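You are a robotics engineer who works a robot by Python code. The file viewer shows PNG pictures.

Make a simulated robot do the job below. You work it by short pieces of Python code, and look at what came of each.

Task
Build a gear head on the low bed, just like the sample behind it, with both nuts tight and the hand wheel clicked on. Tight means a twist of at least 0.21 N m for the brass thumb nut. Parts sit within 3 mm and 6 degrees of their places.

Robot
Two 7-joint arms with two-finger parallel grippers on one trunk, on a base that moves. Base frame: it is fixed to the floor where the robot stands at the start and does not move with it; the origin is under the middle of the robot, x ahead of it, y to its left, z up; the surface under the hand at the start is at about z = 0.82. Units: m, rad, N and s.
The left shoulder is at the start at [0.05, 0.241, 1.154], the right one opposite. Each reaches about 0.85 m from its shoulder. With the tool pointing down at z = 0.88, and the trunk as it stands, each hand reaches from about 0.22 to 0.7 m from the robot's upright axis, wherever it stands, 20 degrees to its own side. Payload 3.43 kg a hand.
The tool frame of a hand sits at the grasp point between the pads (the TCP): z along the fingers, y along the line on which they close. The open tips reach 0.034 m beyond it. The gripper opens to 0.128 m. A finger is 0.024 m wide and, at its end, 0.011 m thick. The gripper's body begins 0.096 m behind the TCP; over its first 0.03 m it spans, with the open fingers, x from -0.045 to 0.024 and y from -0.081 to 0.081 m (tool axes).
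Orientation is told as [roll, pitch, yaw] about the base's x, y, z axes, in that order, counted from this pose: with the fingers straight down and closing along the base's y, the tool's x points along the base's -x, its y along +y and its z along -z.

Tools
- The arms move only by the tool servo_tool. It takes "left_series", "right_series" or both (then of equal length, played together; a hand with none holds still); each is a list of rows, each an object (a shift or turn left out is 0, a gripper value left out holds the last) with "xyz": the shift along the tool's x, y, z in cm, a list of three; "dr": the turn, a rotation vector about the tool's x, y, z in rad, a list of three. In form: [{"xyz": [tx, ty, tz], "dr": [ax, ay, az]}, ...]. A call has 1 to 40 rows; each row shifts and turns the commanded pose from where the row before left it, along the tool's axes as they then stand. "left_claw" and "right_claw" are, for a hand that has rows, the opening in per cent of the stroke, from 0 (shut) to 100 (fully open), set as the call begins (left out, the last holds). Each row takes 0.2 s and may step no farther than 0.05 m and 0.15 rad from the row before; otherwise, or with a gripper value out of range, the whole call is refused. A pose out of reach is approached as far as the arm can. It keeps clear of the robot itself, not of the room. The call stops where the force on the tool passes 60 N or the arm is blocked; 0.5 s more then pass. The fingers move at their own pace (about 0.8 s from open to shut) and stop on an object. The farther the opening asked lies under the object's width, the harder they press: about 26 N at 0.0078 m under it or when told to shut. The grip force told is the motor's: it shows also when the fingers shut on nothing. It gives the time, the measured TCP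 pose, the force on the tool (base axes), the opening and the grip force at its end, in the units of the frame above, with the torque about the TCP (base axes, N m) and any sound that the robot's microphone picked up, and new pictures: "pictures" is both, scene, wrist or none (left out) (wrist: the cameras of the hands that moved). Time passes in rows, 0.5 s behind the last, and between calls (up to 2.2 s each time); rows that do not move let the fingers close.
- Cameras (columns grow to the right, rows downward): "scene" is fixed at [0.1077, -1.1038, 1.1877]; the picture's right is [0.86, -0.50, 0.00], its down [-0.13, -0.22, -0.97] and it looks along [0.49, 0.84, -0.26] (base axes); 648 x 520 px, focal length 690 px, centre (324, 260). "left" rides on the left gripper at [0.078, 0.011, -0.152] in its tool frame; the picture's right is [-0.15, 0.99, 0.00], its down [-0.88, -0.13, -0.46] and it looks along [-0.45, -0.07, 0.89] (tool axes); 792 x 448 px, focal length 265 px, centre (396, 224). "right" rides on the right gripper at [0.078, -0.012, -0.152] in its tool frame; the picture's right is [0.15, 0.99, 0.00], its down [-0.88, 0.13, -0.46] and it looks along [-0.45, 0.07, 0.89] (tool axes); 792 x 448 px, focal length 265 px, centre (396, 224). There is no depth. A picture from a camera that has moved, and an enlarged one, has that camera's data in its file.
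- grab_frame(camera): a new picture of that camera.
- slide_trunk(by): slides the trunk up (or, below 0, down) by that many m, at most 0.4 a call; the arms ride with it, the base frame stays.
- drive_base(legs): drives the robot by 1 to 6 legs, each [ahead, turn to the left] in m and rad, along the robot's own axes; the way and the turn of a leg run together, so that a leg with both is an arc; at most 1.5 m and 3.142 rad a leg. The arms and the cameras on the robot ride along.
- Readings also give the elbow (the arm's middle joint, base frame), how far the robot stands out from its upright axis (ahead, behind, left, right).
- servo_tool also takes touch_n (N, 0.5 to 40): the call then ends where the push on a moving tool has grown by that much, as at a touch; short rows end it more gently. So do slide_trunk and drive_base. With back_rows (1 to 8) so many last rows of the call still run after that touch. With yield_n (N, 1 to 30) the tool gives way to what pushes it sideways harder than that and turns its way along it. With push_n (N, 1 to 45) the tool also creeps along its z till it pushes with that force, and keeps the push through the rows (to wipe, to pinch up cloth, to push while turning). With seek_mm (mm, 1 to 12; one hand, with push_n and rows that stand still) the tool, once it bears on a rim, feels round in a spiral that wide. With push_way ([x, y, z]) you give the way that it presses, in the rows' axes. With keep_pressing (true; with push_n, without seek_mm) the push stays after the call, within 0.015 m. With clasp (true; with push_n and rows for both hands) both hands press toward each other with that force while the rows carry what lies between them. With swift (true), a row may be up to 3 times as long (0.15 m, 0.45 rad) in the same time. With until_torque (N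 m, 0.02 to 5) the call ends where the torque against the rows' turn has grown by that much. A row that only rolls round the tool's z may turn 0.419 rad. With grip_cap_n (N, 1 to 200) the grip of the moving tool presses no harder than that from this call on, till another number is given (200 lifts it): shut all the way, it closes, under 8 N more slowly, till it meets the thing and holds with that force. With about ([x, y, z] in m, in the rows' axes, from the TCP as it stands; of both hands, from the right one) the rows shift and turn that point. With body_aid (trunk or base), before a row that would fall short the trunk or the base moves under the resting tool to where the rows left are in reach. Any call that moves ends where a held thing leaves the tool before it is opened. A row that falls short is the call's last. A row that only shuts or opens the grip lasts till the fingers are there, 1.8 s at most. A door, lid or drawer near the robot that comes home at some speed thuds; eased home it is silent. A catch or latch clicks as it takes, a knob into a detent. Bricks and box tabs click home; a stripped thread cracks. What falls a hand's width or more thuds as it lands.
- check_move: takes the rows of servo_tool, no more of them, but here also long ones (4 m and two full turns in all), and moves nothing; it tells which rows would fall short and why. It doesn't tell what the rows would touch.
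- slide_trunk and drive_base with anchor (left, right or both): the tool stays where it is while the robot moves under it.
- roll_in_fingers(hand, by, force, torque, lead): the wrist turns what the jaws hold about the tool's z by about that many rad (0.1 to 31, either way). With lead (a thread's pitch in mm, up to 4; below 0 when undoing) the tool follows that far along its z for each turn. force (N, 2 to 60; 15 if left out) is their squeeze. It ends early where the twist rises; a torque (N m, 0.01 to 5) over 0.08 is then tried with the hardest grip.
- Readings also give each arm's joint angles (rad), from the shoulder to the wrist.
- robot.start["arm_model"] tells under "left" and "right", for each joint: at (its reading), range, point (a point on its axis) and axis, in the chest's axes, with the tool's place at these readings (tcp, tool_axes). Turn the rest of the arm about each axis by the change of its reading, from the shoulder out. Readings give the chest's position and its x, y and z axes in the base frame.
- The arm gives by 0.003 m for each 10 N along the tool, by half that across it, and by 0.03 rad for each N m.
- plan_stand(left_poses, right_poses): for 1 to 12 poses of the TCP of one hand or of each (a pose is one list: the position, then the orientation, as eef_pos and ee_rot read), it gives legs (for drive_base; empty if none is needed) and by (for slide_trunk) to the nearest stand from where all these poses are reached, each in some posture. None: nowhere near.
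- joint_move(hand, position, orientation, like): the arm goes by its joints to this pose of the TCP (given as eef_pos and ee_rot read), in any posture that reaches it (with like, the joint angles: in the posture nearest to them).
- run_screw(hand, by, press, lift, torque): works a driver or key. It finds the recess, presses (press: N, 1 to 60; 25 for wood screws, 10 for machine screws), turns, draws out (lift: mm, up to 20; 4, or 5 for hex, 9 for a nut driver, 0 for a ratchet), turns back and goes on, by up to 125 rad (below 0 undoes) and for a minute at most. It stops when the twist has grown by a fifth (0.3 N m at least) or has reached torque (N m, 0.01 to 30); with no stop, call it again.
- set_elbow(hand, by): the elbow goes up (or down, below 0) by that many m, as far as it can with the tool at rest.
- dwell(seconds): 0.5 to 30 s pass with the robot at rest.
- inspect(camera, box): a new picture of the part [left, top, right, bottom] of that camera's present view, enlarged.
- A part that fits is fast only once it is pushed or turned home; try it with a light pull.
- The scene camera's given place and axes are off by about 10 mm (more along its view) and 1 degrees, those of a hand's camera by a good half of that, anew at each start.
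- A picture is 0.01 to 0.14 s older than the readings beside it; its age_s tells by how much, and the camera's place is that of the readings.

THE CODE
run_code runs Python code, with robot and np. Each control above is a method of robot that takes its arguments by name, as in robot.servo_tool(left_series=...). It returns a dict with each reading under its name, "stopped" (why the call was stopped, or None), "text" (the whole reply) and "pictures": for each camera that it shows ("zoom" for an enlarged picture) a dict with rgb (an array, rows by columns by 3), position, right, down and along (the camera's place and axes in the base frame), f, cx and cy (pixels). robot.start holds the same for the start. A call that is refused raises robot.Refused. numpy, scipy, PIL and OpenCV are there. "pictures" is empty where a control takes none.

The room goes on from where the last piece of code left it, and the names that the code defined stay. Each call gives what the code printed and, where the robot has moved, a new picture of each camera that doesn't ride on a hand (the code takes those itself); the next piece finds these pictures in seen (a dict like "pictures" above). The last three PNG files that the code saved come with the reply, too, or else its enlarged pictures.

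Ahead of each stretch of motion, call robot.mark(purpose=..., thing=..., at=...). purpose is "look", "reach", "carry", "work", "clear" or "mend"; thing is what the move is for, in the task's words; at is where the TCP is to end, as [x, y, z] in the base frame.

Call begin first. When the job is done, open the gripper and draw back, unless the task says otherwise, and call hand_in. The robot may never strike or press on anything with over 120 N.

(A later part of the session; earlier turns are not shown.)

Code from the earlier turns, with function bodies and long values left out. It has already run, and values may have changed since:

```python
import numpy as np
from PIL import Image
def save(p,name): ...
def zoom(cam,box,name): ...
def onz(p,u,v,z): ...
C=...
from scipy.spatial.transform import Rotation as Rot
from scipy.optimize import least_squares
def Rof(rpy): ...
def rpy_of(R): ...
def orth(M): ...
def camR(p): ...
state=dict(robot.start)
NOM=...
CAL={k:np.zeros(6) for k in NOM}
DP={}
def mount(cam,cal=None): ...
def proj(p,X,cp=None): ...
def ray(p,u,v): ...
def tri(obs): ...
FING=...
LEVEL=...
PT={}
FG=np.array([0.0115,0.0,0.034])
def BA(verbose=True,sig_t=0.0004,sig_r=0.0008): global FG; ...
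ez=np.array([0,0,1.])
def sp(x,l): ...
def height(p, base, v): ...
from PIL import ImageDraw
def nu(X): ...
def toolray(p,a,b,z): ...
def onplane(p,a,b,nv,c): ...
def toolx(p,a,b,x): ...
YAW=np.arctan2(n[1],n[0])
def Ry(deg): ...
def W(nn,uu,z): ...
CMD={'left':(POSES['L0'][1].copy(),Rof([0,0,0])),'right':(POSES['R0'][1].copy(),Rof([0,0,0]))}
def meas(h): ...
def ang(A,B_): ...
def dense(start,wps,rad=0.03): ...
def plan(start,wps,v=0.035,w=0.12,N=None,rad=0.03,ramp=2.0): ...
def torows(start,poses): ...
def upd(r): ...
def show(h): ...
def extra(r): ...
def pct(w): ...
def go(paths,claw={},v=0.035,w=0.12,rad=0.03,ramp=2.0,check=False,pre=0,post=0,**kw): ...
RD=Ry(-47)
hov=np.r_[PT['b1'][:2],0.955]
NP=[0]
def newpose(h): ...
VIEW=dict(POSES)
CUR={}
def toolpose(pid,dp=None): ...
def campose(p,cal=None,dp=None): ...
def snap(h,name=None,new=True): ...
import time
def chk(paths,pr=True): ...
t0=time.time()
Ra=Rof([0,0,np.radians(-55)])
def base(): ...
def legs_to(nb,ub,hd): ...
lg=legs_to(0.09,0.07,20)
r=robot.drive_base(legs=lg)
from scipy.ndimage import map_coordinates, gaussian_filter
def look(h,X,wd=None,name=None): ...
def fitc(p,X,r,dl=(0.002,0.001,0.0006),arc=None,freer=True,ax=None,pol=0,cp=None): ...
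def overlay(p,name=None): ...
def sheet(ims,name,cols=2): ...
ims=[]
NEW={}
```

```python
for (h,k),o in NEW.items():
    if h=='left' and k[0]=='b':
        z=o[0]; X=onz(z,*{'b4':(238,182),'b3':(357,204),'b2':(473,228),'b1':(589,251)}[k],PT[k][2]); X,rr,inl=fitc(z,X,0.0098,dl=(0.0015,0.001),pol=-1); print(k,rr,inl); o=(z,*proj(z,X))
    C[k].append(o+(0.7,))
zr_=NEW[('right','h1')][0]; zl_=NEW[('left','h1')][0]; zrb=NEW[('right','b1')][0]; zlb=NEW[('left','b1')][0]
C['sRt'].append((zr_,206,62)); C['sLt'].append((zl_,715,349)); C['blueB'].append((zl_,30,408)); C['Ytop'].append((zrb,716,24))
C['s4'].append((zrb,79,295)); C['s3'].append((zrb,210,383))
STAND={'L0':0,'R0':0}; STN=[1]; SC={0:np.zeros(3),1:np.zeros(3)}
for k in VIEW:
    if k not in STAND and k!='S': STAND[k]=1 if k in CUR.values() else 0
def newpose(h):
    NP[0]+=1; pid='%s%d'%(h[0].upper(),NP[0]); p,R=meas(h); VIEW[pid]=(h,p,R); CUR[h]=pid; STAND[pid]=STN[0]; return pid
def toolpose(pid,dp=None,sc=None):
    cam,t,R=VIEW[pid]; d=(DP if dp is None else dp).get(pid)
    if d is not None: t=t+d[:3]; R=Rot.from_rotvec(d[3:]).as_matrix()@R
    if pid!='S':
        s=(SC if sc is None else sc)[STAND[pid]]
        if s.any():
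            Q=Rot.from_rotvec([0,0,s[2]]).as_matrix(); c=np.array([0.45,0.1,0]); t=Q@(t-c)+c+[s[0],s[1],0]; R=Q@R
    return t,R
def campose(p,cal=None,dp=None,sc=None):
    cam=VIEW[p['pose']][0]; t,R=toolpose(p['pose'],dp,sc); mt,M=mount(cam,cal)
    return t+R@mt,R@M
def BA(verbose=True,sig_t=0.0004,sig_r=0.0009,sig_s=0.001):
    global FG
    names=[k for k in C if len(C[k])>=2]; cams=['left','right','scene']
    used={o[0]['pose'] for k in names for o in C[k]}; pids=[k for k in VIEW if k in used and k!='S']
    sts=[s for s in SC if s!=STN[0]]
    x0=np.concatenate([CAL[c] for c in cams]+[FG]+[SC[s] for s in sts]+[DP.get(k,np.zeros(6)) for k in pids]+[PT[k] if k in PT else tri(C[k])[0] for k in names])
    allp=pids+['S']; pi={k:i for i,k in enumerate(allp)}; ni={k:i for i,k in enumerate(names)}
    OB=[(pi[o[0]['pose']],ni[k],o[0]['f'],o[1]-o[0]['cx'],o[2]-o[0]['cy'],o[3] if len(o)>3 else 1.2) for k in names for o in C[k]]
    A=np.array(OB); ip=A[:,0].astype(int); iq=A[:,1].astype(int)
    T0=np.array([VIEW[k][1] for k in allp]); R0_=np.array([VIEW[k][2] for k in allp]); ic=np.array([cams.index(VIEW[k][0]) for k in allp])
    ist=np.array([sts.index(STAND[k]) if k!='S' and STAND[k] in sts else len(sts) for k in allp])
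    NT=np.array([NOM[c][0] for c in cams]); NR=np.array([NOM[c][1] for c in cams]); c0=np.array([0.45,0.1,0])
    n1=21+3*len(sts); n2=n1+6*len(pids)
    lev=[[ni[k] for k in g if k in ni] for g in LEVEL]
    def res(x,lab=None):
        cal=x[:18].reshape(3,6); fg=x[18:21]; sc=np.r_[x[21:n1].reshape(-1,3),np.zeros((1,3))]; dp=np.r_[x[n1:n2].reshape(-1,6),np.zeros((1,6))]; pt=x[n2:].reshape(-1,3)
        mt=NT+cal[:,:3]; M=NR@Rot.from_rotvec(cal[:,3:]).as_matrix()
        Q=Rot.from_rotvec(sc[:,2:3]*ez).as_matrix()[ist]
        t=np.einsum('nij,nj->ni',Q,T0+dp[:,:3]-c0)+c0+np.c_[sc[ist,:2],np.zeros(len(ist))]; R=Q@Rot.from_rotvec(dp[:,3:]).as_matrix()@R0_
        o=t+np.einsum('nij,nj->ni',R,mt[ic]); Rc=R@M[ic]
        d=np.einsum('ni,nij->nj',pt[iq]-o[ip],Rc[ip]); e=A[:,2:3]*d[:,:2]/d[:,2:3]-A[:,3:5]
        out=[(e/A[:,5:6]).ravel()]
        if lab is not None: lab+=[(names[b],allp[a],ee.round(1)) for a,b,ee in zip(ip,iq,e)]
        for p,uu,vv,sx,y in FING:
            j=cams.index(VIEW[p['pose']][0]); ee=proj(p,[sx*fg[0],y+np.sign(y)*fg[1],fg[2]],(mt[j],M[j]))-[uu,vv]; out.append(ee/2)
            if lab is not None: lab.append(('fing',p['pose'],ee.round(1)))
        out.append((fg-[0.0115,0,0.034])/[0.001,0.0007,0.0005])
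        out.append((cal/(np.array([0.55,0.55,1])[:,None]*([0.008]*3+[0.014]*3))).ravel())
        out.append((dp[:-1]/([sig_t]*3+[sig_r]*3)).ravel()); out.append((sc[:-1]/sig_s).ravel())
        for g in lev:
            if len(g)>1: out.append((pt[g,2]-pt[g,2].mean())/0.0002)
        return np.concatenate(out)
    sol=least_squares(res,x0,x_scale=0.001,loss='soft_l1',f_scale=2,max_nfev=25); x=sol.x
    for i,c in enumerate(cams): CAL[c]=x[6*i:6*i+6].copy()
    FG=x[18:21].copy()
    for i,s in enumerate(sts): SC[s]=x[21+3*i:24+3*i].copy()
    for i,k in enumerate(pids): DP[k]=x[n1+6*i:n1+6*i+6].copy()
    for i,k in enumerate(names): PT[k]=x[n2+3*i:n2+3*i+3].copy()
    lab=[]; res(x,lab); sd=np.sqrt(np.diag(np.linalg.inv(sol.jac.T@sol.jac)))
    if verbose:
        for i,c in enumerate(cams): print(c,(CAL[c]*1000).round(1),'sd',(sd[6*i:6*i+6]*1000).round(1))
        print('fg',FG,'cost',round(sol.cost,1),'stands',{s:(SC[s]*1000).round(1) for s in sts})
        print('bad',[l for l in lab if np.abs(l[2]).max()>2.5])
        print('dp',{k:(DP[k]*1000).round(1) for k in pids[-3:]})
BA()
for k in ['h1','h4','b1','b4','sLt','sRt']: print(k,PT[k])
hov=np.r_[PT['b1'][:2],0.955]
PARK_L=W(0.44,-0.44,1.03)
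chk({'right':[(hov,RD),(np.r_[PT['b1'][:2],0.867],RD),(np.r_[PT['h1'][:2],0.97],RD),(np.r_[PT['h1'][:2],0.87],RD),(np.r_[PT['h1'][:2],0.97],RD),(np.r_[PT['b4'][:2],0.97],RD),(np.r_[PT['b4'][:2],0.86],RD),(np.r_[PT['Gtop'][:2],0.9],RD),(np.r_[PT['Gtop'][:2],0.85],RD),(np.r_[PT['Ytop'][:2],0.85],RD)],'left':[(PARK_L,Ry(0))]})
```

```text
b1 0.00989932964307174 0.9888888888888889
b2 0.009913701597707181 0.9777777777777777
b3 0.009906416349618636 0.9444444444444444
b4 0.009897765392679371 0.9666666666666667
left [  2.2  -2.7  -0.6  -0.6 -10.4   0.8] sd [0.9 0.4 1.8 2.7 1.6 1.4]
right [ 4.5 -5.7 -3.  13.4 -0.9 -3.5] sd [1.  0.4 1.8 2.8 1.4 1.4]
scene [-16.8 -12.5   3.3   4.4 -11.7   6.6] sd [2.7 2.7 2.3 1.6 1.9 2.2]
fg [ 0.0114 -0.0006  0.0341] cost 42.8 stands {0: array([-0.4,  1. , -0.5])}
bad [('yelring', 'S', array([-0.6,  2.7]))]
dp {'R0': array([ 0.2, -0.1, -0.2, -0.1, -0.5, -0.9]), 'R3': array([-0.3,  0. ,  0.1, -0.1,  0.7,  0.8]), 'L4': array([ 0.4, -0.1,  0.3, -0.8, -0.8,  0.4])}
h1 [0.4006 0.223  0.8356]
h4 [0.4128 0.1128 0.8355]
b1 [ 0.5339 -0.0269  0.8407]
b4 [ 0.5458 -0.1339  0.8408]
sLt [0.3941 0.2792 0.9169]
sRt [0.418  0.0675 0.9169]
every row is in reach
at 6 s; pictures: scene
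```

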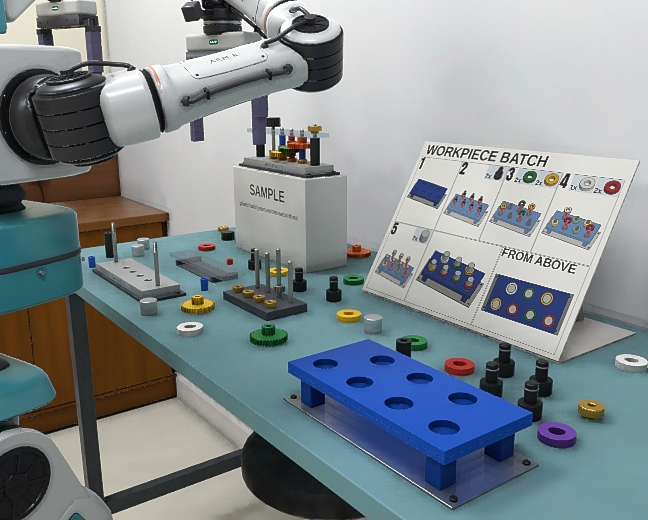

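```python
def mark(p,t,at): robot.mark(purpose=p,thing=t,at=[float(x) for x in at])
hov=np.r_[PT['b1'][:2],0.905]
mark('reach','first brass bush',hov)
r=go({'right':[(hov+[0,0,0.08],RD),(hov,RD)],'left':[(PARK_L,Ry(0))]},claw={'right':0.028},v=0.03)
print(state['right_joint angles'],state['right_elbow'],state['chest position'])
R1=snap('right','z1.png'); L1=snap('left','z2.png')
z=look('right',PT['b1'],name='z3.png')
```

```text
right t 9.1 pos [ 0.534  -0.0233  0.9044] rot [-0.004, -0.001, -0.707] err [ 0.1  3.6 -0.6] [-3.7  1.8  3.8] F [-0.8, -0.6, -0.3] T [0.02, 0.02, 0.03] w 0.0281 g 0.0 stop None
left t 9.1 pos [0.3899 0.4861 1.0308] rot [-0.005, -0.005, 0.114] err [0.6 0.6 0.8] [-4.4 -5.5  4.5] F [0.0, -0.3, -0.3] T [0.03, 0.03, 0.02] w 0.1281 g 0.0 stop None
  >> left joints allow a turn about the tool's z of: [3.142, -3.142] | right joints allow a turn about the tool's z of: [3.665, -2.269]
[1.669, 0.75, -1.726, 1.995, -1.541, 1.463, -0.73] [0.5538, -0.3225, 1.1725] [0.0973, -0.0617, 1.1529]
at 9 s; pictures: scene, z1.png, z2.png, z3.png
```

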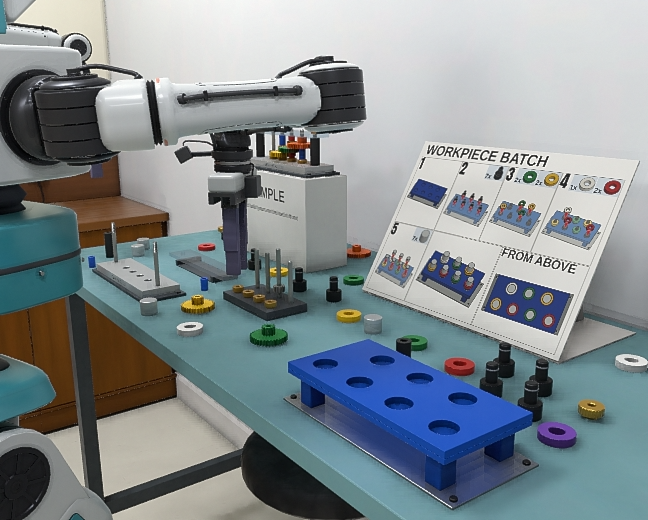

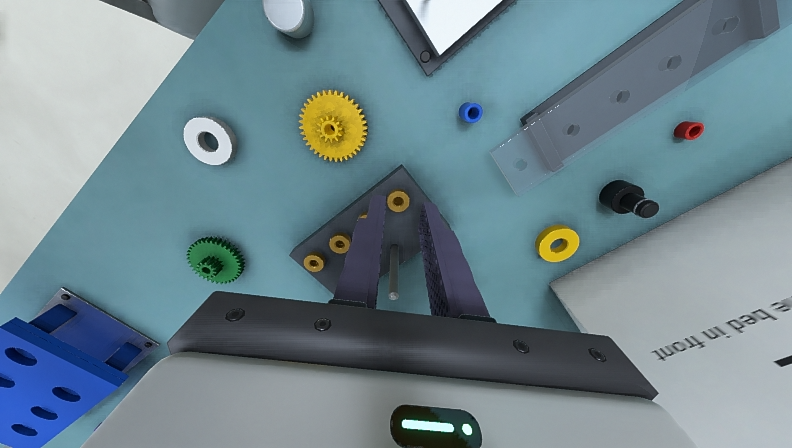

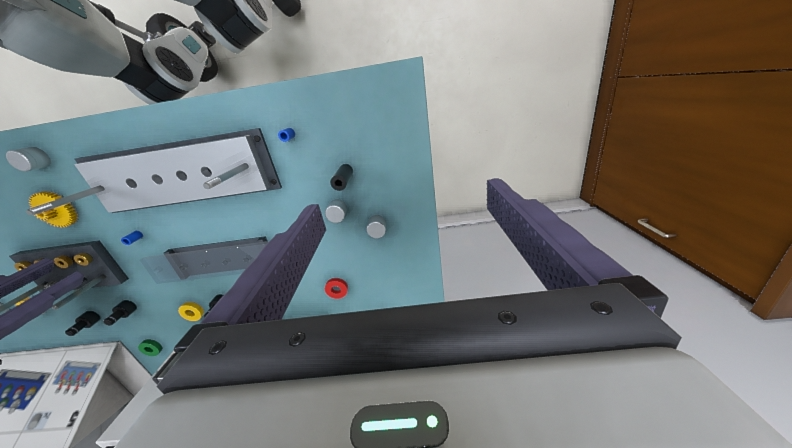

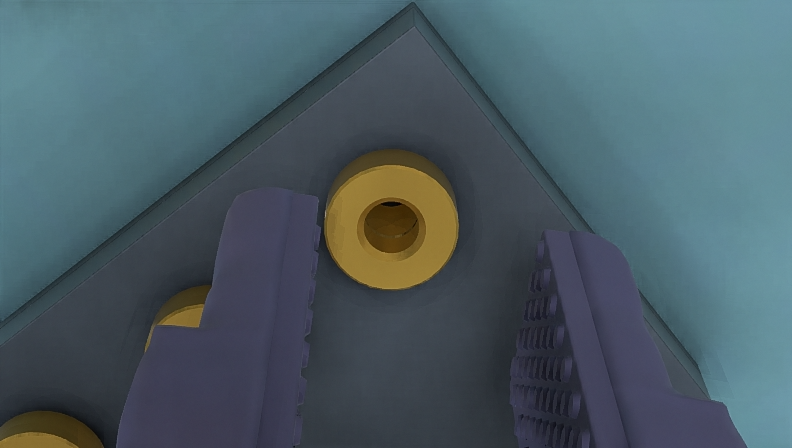

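```python
for p,h in [(R1,'right'),(L1,'left')]:
    t,R=meas(h); print(h,p['position']-(t+R@NOM[h][0]),Rot.from_matrix(camR(p)@(R@NOM[h][1]).T).as_rotvec())
FEAT={'h1':(0.0073,1),'h2':(0.0073,1),'h3':(0.0073,1),'h4':(0.0073,1),'b1':(0.0098,-1),'b2':(0.0098,-1),'b3':(0.0098,-1),'b4':(0.0098,-1),
 'blueA':(0.0044,0),'blueB':(0.0044,0),'redA':(0.0044,0),'Ytop':(0.0045,0),'Gtop':(0.0045,0),'yelring':(0.0078,0),'yelring2':(0.0078,0),'redring':(0.0078,0),'pilL':(0.0045,0),'pilR':(0.0045,0)}
def observe(h,keys,add=True,name='z1.png',dl=(0.003,0.0015,0.0008),mininl=0.55,sig=0.7):
    ims=[]; out={}
    for k in keys:
        z=look(h,PT[k])
        if z is None: continue
        r_,pol=FEAT[k]; best=None
        for dx,dy in [(0,0),(2,0),(-2,0),(0,2),(0,-2)]:
            z['ov']=[]
            try: X,rr,inl=fitc(z,PT[k]+[dx/1000,dy/1000,0],r_,dl=dl,pol=pol)
            except Exception as e: continue
            sc=inl-abs(rr-r_)*500
            if best is None or sc>best[0]: best=(sc,X,rr,inl,z['ov'])
            if sc>0.8: break
        if best is None: continue
        sc,X,rr,inl,z['ov']=best
        print(h,k,((X-PT[k])*1000).round(2),'r',round(rr*1000,2),'inl',round(inl,2)); out[k]=X
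        c=proj(z,X)
        if add and sc>mininl: C[k].append((z,c[0],c[1],sig))
        ims.append(overlay(z).crop((int(c[0])-130,int(c[1])-130,int(c[0])+130,int(c[1])+130)))
    if ims: sheet(ims,name,cols=5)
    return out
o=observe('right',['b1','b3','b4','Ytop','Gtop','blueB','redA','yelring'],add=False)
o=observe('left',['h1','h2','h3','h4','blueA','blueB','pilL','redring'],add=False,name='z2.png')
```

```text
right [ 0.0013 -0.0008  0.0005] [ 0.0015  0.0006 -0.0012]
left [-0.0005 -0.0009  0.0009] [0.0011 0.0012 0.0012]
right b1 [ 0.24 -0.64  0.  ] r 9.83 inl 0.96
right b3 [ 0.41 -0.32  0.  ] r 9.86 inl 0.88
right b4 [ 0.41 -0.17  0.  ] r 9.9 inl 0.99
right Ytop [ 0.6  -0.53  0.  ] r 4.14 inl 0.97
right Gtop [1.08 0.42 0.  ] r 4.12 inl 1.0
right blueB [ 0.46 -1.03  0.  ] r 4.24 inl 0.99
right redA [-0.1  -1.62  0.  ] r 4.23 inl 1.0
right yelring [-0.3  -0.51  0.  ] r 8.48 inl 1.0
left h1 [ 0.84 -1.89  0.  ] r 7.27 inl 1.0
left h2 [ 0.92 -2.16  0.  ] r 7.28 inl 1.0
left h3 [ 0.94 -2.39  0.  ] r 7.29 inl 0.99
left h4 [ 0.99 -2.64  0.  ] r 7.28 inl 0.98
left blueA [ 0.9  -1.17  0.  ] r 4.27 inl 1.0
left blueB [ 1.57 -2.98  0.  ] r 4.22 inl 1.0
left pilL [-0.28  1.63  0.  ] r 4.35 inl 0.92
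left redring [ 1.61 -0.53  0.  ] r 8.53 inl 1.0
at 9 s; pictures: z1.png, z2.png
```

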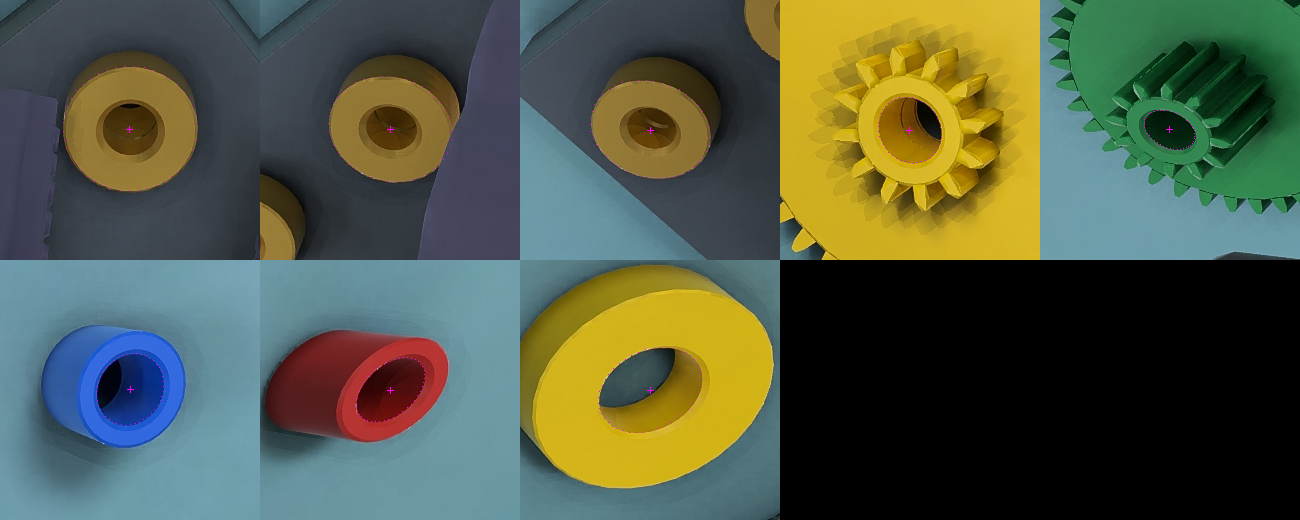

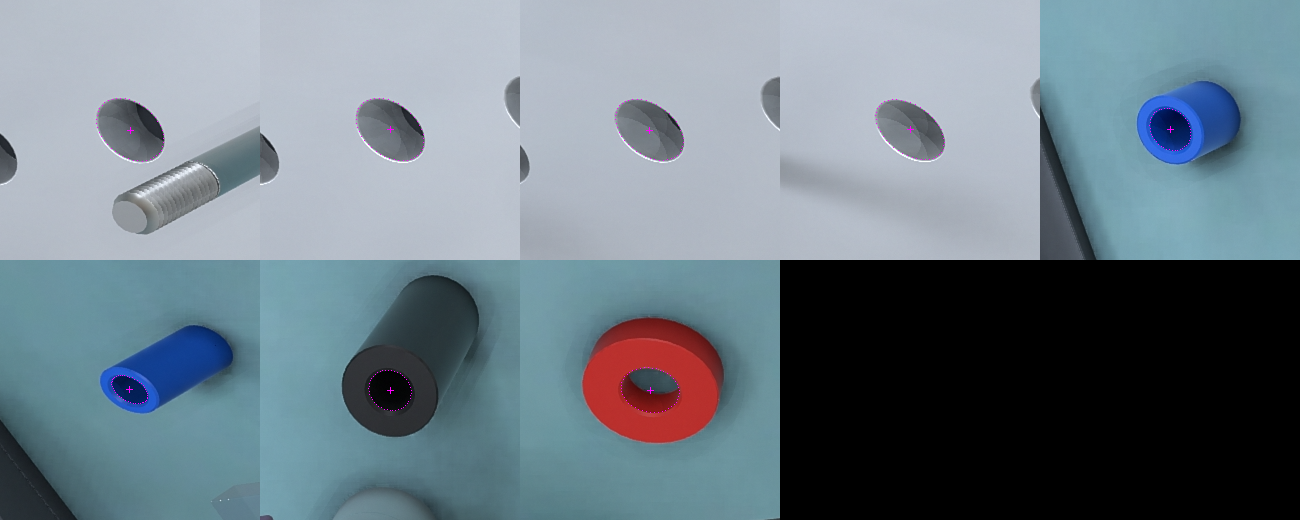

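```python
for k in ['blueA','blueB','redA']: FEAT[k]=(0.00425,0,0.0008)
for k in ['yelring','yelring2','redring']: FEAT[k]=(0.0085,0,0.001)
for k in ['pilL','pilR']: FEAT[k]=(0.00435,0,0.001)
for k in ['Ytop','Gtop']: FEAT[k]=(0.00415,0,0.0)
def observe(h,keys,add=True,name='z1.png',dl=(0.003,0.0015,0.0008),mininl=0.55,sig=0.7,pr=True):
    ims=[]; out={}
    for k in keys:
        z=look(h,PT[k])
        if z is None: continue
        r_,pol=FEAT[k][:2]; dz=ez*(FEAT[k][2] if len(FEAT[k])>2 else 0); best=None
        for dx,dy in [(0,0),(2,0),(-2,0),(0,2),(0,-2)]:
            z['ov']=[]
            try: X,rr,inl=fitc(z,PT[k]-dz+[dx/1000,dy/1000,0],r_,dl=dl,pol=pol)
            except Exception as e: continue
            sc=inl-abs(rr-r_)*500
            if best is None or sc>best[0]: best=(sc,X+dz,rr,inl,z['ov'])
            if sc>0.8: break
        if best is None: continue
        sc,X,rr,inl,z['ov']=best
        if pr: print(h,k,((X-PT[k])*1000).round(2),'r',round(rr*1000,2),'inl',round(inl,2),'' if sc>mininl else 'REJ')
        c=proj(z,X)
        if sc>mininl:
            out[k]=X
            if add: C[k].append((z,c[0],c[1],sig))
        ims.append(overlay(z).crop((int(c[0])-130,int(c[1])-130,int(c[0])+130,int(c[1])+130)))
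    if ims and name: sheet(ims,name,cols=5)
    return out
o=observe('right',['b1','b3','b4','Ytop','Gtop','blueB','redA','yelring'],name=None,pr=False)
o=observe('left',['h1','h2','h3','h4','blueA','blueB','pilL','redring'],name=None,pr=False)
BA()
def intool(h,X):
    t,R=toolpose(CUR[h]); return R.T@(np.array(X)-t)
print('b1',PT['b1'],'in tool',intool('right',PT['b1'])*1000)
# finger tips as predicted against the picture
z=look('right',PT['b1']); im=Image.fromarray(z['rgb']); d=ImageDraw.Draw(im)
for sx in (1,-1):
    for sy in (1,-1):
        a=proj(z,[sx*FG[0],sy*(0.01405+FG[1]),FG[2]],mount('right')); d.ellipse([a[0]-2,a[1]-2,a[0]+2,a[1]+2],fill='red'); print(a)
im.save('z1.png')
```

```text
left [ 2.5 -3.2 -1.8  0.6 -8.6  1. ] sd [0.6 0.3 1.2 1.8 1.2 1.1]
right [ 5.3 -5.8 -4.2 12.6 -1.  -3.8] sd [0.6 0.3 1.1 1.7 1.1 1.1]
scene [-16.6 -14.3   3.9   4.8 -12.3   6.5] sd [2.  1.7 1.7 1.2 1.4 1.5]
fg [ 0.0115 -0.0002  0.0341] cost 55.8 stands {0: array([-0.1,  0.5, -0.5])}
bad [('yelring', 'R0', array([1.3, 2.8])), ('pilL', 'R0', array([ 2.9, -1.5]))]
dp {'L4': array([ 0.7, -0.3,  0.5, -1.7, -1.5,  0.5]), 'R5': array([-0.2,  0.1,  0.2, -0.2,  0.1, -0.4]), 'L6': array([-0.1,  0.1, -0.6,  1.3,  0.8, -0.1])}
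b1 [ 0.5338 -0.0273  0.8414] in tool [-2.5821 -2.86   63.1812]
[544.0355 226.4944]
[330.6418 195.9286]
[510.9458 383.4406]
[307.4721 355.6558]
at 9 s; pictures: z1.png
```

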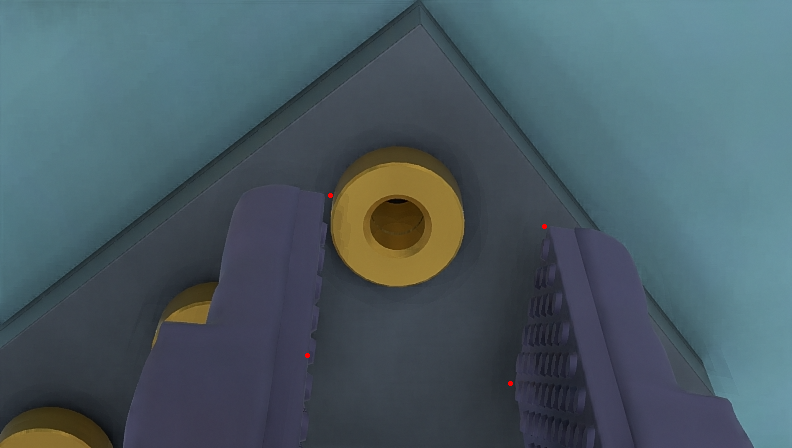

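```python
def cur(h):
    # best estimate of the present pose
    if h in CUR and np.allclose(VIEW[CUR[h]][1],state[h+'_eef_pos']): return toolpose(CUR[h])
    return meas(h)
def rebase(h): CMD[h]=tuple(np.array(a) for a in cur(h))
TIP=0.034
rebase('right')
g=PT['b1']+ez*(TIP-0.006)
mark('reach','first brass bush',g)
r=go({'right':[(g+ez*0.018,RD),(g,RD)]},v=0.012,touch_n=6)
z=snap('right'); o=observe('right',['b1','Ytop','blueB','b4'],name='z1.png'); print(intool('right',o['b1'])*1000)
z=look('right',PT['b1'],name='z2.png'); z=look('scene',PT['b1'],name='z3.png')
```

```text
right t 10.9 pos [ 0.5343 -0.0294  0.869 ] rot [-0.004, -0.001, -0.707] err [ 0.5 -2.1 -0.4] [-3.7  1.8  3.8] F [-0.7, 0.6, 0.1] T [-0.03, -0.01, 0.0] w 0.0281 g 0.1 stop None
  >> right joints allow a turn about the tool's z of: [3.665, -2.269]
right b1 [-0.06 -0.83  0.  ] r 9.82 inl 0.8 
right Ytop [ 0.14 -0.63  0.  ] r 4.74 inl 0.79 REJ
right blueB [ 0.01 -0.93  0.  ] r 4.26 inl 0.89 
right b4 [ 0.06 -0.64  0.  ] r 9.94 inl 1.0 
[ 1.2944  0.757  27.6015]
at 11 s; pictures: scene, z1.png, z2.png, z3.png
```

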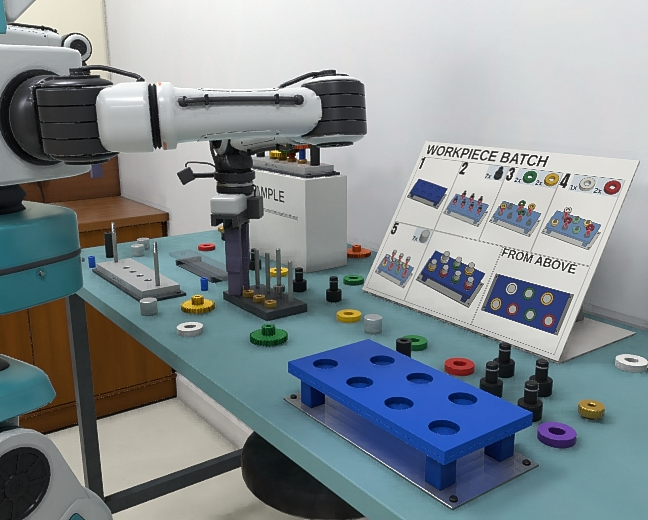

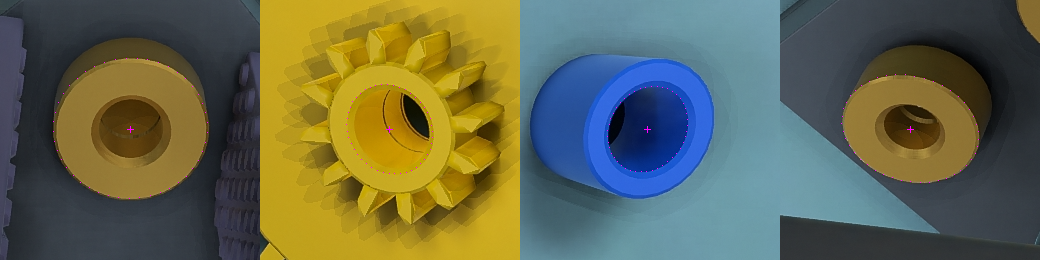

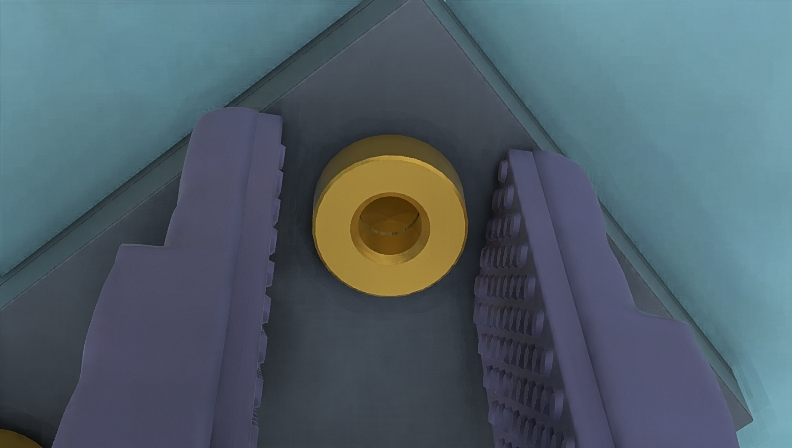

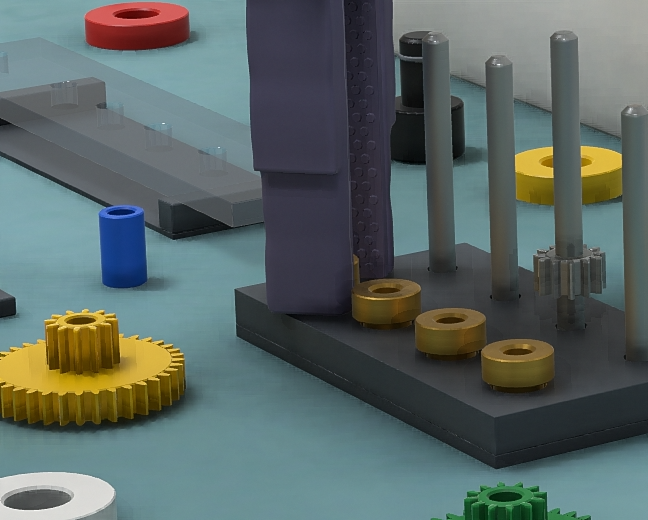

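```python
BA(False); print(intool('right',PT['b1'])*1000)
def shut(h,w=0.0,shift=None,rows=1,**kw):
    ser=[{'xyz':[0,0,0] if shift is None or i>0 else [float(x)*100 for x in shift],'dr':[0,0,0]} for i in range(rows)]
    r=robot.servo_tool(**{h+'_series':ser,h+'_claw':pct(w)},**kw); upd(r)
    if shift is not None: CMD[h]=(CMD[h][0]+CMD[h][1]@np.array(shift),CMD[h][1])
    show(h); extra(r); return r
r=shut('right',0.0,rows=1)
z=snap('right'); z=look('right',PT['b1'],name='z1.png')
```

```text
[ 1.405   0.7723 27.3613]
right t 11.6 pos [ 0.5343 -0.0296  0.8689] rot [0.005, 0.001, -0.714] err [ 0.5 -2.3 -0.5] [ 4.4 -2.5 -3.2] F [0.0, -1.0, -0.1] T [-0.02, -0.03, 0.04] w 0.0186 g 26.1 stop None
  >> right joints allow a turn about the tool's z of: [3.665, -2.269]
at 12 s; pictures: scene, z1.png
```

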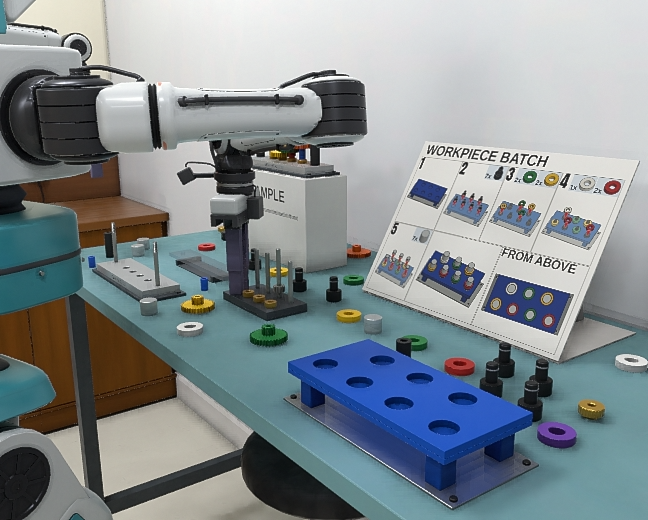

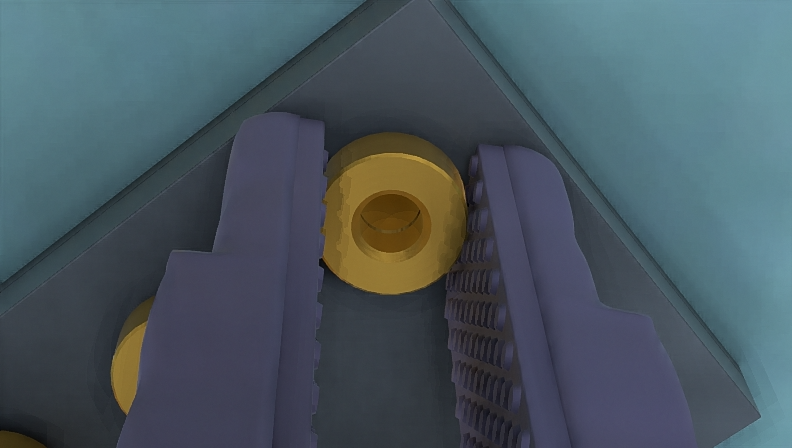

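```python
rebase('right'); p0=CMD['right'][0].copy()
off=RD@np.array([0.0014,0,0])   # bush axis from the TCP
hv=PT['h1']-off+ez*(0.008+0.0275+0.022)
mark('carry','first brass bush',PT['h1']+ez*0.0355)
mid=(p0+hv)/2; mid[2]=0.965
r=go({'right':[(p0+ez*0.06,RD,0.03),(mid,RD,0.08),(hv+ez*0.04,RD,0.03),(hv,RD)]},v=0.03,ramp=2.5)
print(state['right_joint angles'])
z=snap('right','z1.png'); o=observe('right',['h2','h3','h4','blueA','pilL','redA'],name=None)
zr=look('right',PT['h1']+ez*0.012,name='z1.png'); zl=look('left',PT['h1']+ez*0.012,name='z2.png'); zs=look('scene',PT['h1']+ez*0.012,name='z3.png')
```

```text
right t 14.9 pos [0.3977 0.2218 0.8944] rot [-0.003, 0.0, -0.705] err [-3.4  0.1  0. ] [-2.3  2.   5.8] F [0.9, -0.3, 0.1] T [0.03, 0.02, 0.01] w 0.0186 g 26.0 stop None
  >> right joints allow a turn about the tool's z of: [3.491, -2.443]
[1.621, -0.136, -1.707, 1.368, -1.489, 1.443, -0.471]
right h2 [-0.17 -0.9   0.  ] r 7.14 inl 0.33 REJ
right h3 [-0.51  1.04  0.  ] r 7.23 inl 1.0 
right h4 [-0.56  1.11  0.  ] r 7.23 inl 1.0 
right blueA [-0.49  1.1   0.  ] r 4.27 inl 1.0 
right pilL [-0.38  2.45  0.  ] r 4.39 inl 1.0 
right redA [-2.96  0.31  0.  ] r 4.43 inl 0.47 REJ
at 15 s; pictures: scene, z1.png, z2.png, z3.png
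```

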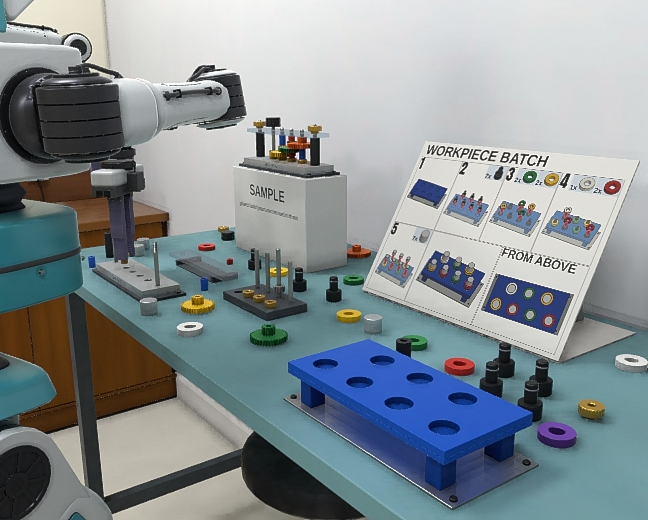

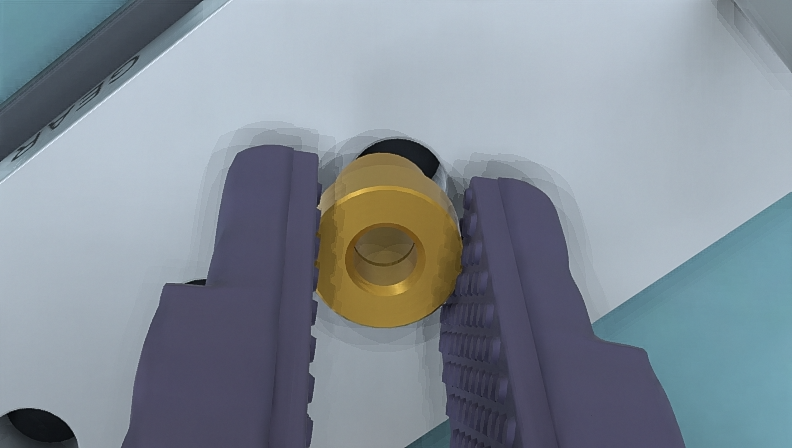

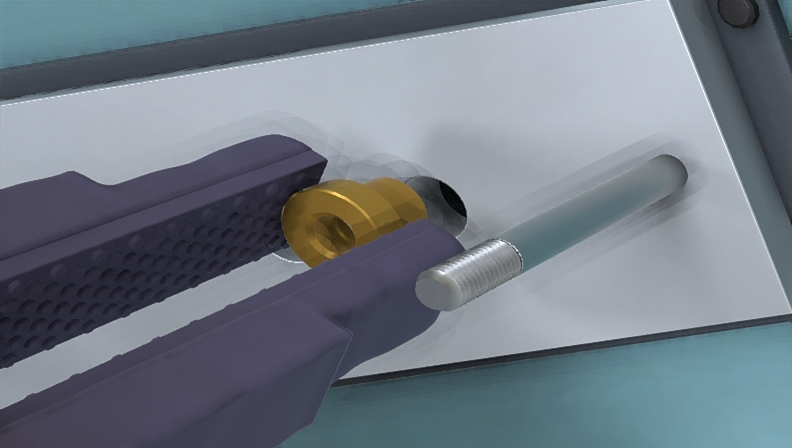

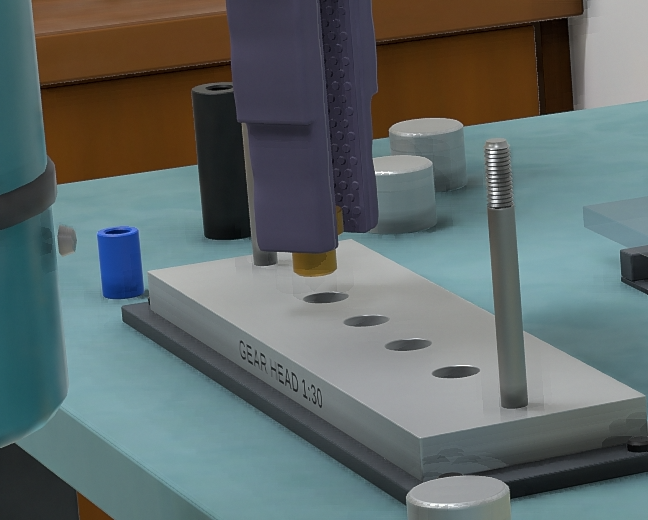

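```python
BA()
def held(h,z_t,r_,pol=0,x0=0.0,y0=0.0,dl=(0.003,0.0015,0.0008),arc=None,freer=True,wd=None):
    # circle of the held part, at depth z_t in the tool frame
    t,R=toolpose(CUR[h]); z=look(h,t+R@np.array([x0,y0,z_t]),wd=wd)
    X,rr,inl=fitc(z,[x0,y0,z_t],r_,dl=dl,pol=pol,arc=arc,freer=freer,cp=mount(h))
    print('held',(X*1000).round(2),'r',round(rr*1000,2),'inl',round(inl,2)); return X,z
Xh,z=held('right',0.0274,0.0098,pol=-1,x0=0.001)
X2,z2=held('right',0.0274,0.005,pol=0,x0=Xh[0],dl=(0.0006,0.0004)); z['ov']+=z2['ov']; overlay(z,'z1.png')
t,R=toolpose(CUR['right']); Xw=t+R@Xh
Xl,rr,inl=fitc(zl,Xw,0.0098,pol=-1); print('left cam',(Xl-Xw)*1000,rr,inl); overlay(zl,'z2.png')
print('tri',tri([(z,*proj(z,Xw)),(zl,*proj(zl,Xl))]),Xw)
print('h1',PT['h1'],'delta',(PT['h1']-Xw)*1000)
im=Image.fromarray(zs['rgb']); d=ImageDraw.Draw(im)
for zz in (0,0.008,0.020):
    for s in (-0.007,0,0.007):
        a=proj(zs,Xw-ez*zz+np.array([0.86,-0.5,0])*s); d.ellipse([a[0]-1,a[1]-1,a[0]+1,a[1]+1],fill='red')
a=proj(zs,PT['h1']); d.ellipse([a[0]-1,a[1]-1,a[0]+1,a[1]+1],fill='red'); im.save('z3.png')
```

```text
left [ 2.5 -3.1 -1.8  0.5 -8.7  1. ] sd [0.6 0.3 1.1 1.7 1.2 1. ]
right [ 5.3 -5.7 -4.1 12.3 -1.6 -3.8] sd [0.6 0.3 1.1 1.5 1.  1. ]
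scene [-16.8 -15.    3.8   5.  -12.4   5.9] sd [1.9 1.5 1.7 1.2 1.3 1.4]
fg [ 0.0115 -0.0002  0.0341] cost 63.8 stands {0: array([-0.3,  0.4, -0.4])}
bad [('yelring', 'R0', array([1.2, 2.6])), ('pilL', 'R0', array([ 5.7, -1.4]))]
dp {'L6': array([-0.2,  0.3, -0.6,  1.3,  0.9, -0.1]), 'R7': array([-0.1,  0.7,  0.1,  0.1,  0. , -0.2]), 'R9': array([ 0.5, -0.8, -0.2, -0.5,  0. , -0.2])}
held [ 1.66  0.18 27.4 ] r 9.78 inl 0.57
held [ 1.31  0.16 27.4 ] r 5.11 inl 0.94
left cam [0.2339 0.4302 0.    ] 0.010135293750331207 0.5111111111111111
tri (array([0.3973, 0.222 , 0.866 ]), [0.1, 0.1]) [0.397  0.2222 0.8668]
h1 [0.4002 0.2227 0.8362] delta [  3.2814   0.5283 -30.6422]
at 15 s; pictures: z1.png, z2.png, z3.png
```

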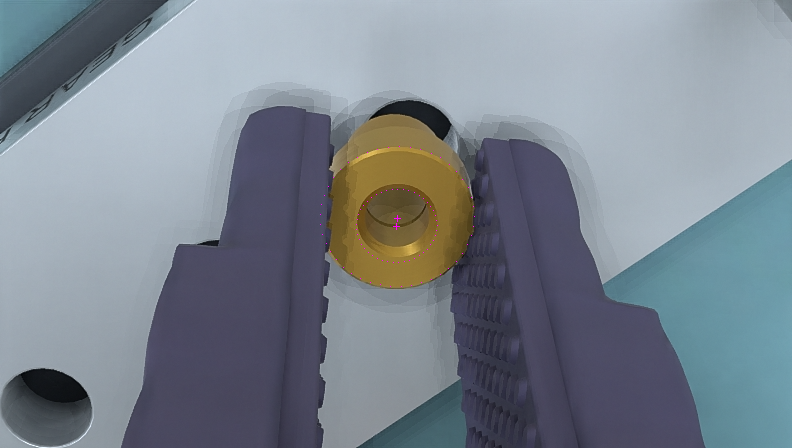

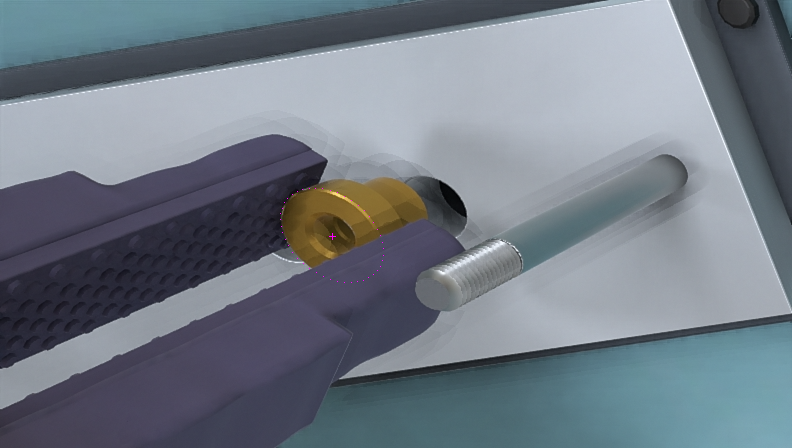

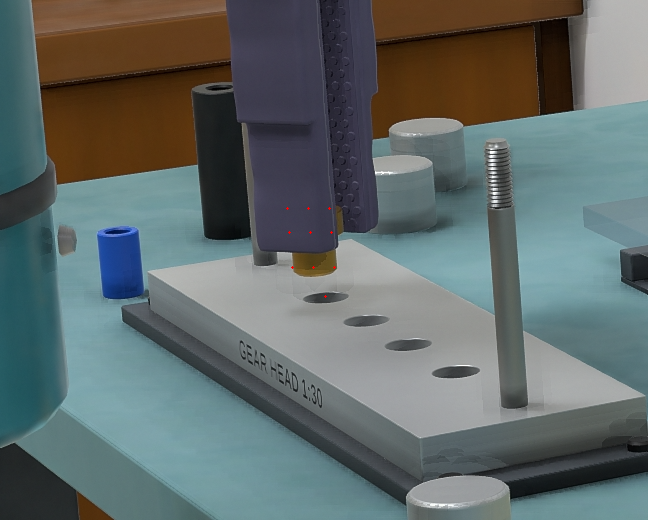

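```python
def rel(h,deltas,**kw):
    rebase(h); p,R=CMD[h]
    return go({h:[(p+np.array(d),R) for d in deltas]},**kw)
def world(h,Pt):
    t,R=cur(h); return t+R@np.array(Pt)
Pb=np.array([0.0013,0.00016,0.049])
d=PT['h1']+ez*0.002-world('right',Pb); print(d)
r=rel('right',[d],v=0.005,ramp=1)
z=snap('right'); o=observe('right',['h3','h4','blueA'],name=None); BA(False)
print('delta',(PT['h1']-world('right',Pb))*1000)
zr=look('right',PT['h1']+ez*0.012,name='z1.png'); zl=look('left',PT['h1']+ez*0.012,name='z2.png'); zs=look('scene',PT['h1']+ez*0.012,name='z3.png')
```

```text
[ 0.0031  0.0008 -0.007 ]
right t 15.8 pos [0.4024 0.22   0.8876] rot [-0.003, -0.002, -0.705] err [ 1.2 -1.9  0.4] [-0.7 -1.5  0.2] F [-0.1, 0.3, 0.0] T [0.02, 0.02, 0.01] w 0.0186 g 25.6 stop None
  >> right joints allow a turn about the tool's z of: [3.491, -2.443]
right h3 [ 0.21 -1.76  0.  ] r 7.23 inl 1.0 
right h4 [ 0.19 -1.72  0.  ] r 7.24 inl 1.0 
right blueA [ 0.17 -1.79  0.  ] r 4.27 inl 1.0 
delta [-1.3567  0.406  -1.744 ]
at 16 s; pictures: scene, z1.png, z2.png, z3.png
```

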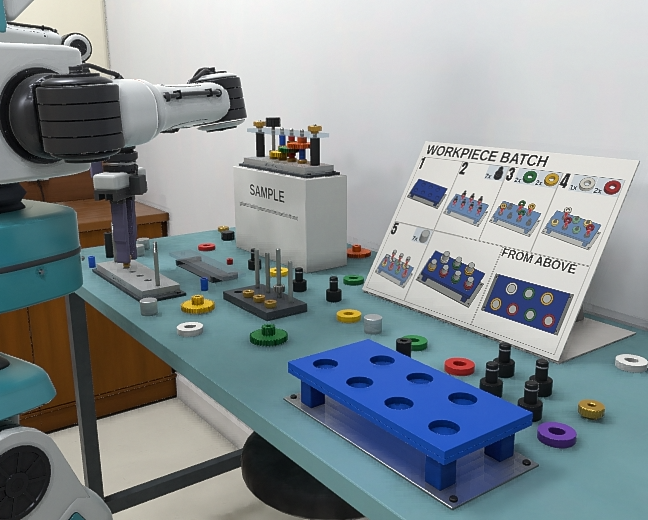

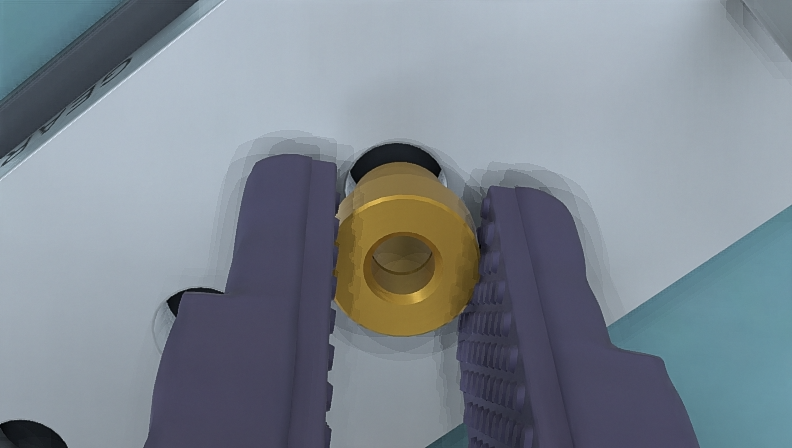

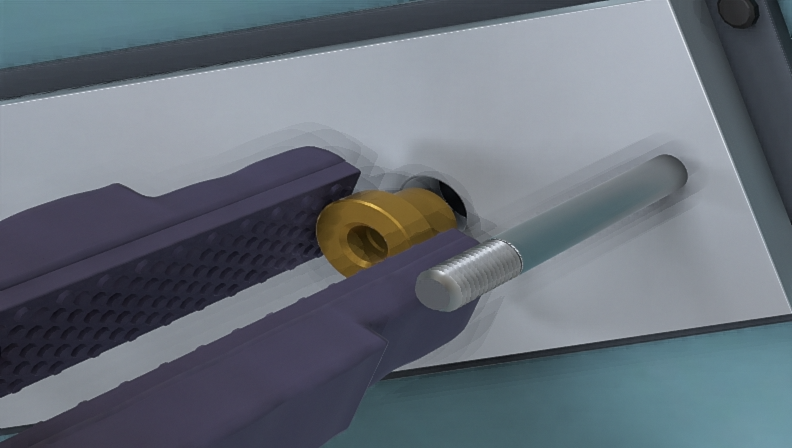

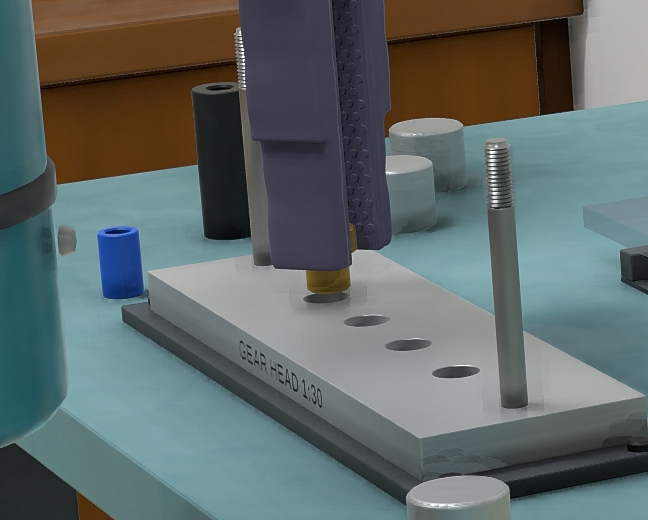

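```python
mark('carry','first brass bush',PT['h1']+ez*0.0355)
r=rel('right',[[-0.0011,0.0003,-0.0003],[-0.0011,0.0003,-0.018]],v=0.003,ramp=1,rad=0.001,touch_n=6)
z=snap('right'); o=observe('right',['h3','h4','blueA'],name=None); BA(False,sig_t=0.0007)
print('delta',(PT['h1']-world('right',[0.0013,0.00016,0.0354]))*1000)
zr=look('right',PT['h1']+ez*0.012,name='z1.png'); zl=look('left',PT['h1']+ez*0.012,name='z2.png'); zs=look('scene',PT['h1']+ez*0.012,name='z3.png')
```

```text
right t 17.2 pos [0.4017 0.2203 0.8835] rot [-0.005, -0.002, -0.705] err [ 0.6 -1.3 13.9] [-1.8  1.2  0. ] F [-0.2, -0.1, -0.3] T [-0.03, 0.0, 0.03] w 0.0186 g 25.9 stop stopped in row 5 (right hand): the force on the tool changed by as much as was asked; the commanded pose now lies on the row's line, as far along as the tool got
  >> right joints allow a turn about the tool's z of: [3.491, -2.443] | stopped in row 5 (right hand): the force on the tool changed by as much as was asked; the commanded pose now lies on the row's line, as far along as the tool got
right h3 [ 0.29 -1.36  0.  ] r 7.22 inl 1.0 
right h4 [ 0.3  -1.29  0.  ] r 7.22 inl 1.0 
right blueA [ 0.38 -1.78  0.  ] r 4.26 inl 1.0 
delta [ -0.3706  -0.0885 -11.4919]
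at 17 s; pictures: scene, z1.png, z2.png, z3.png
```

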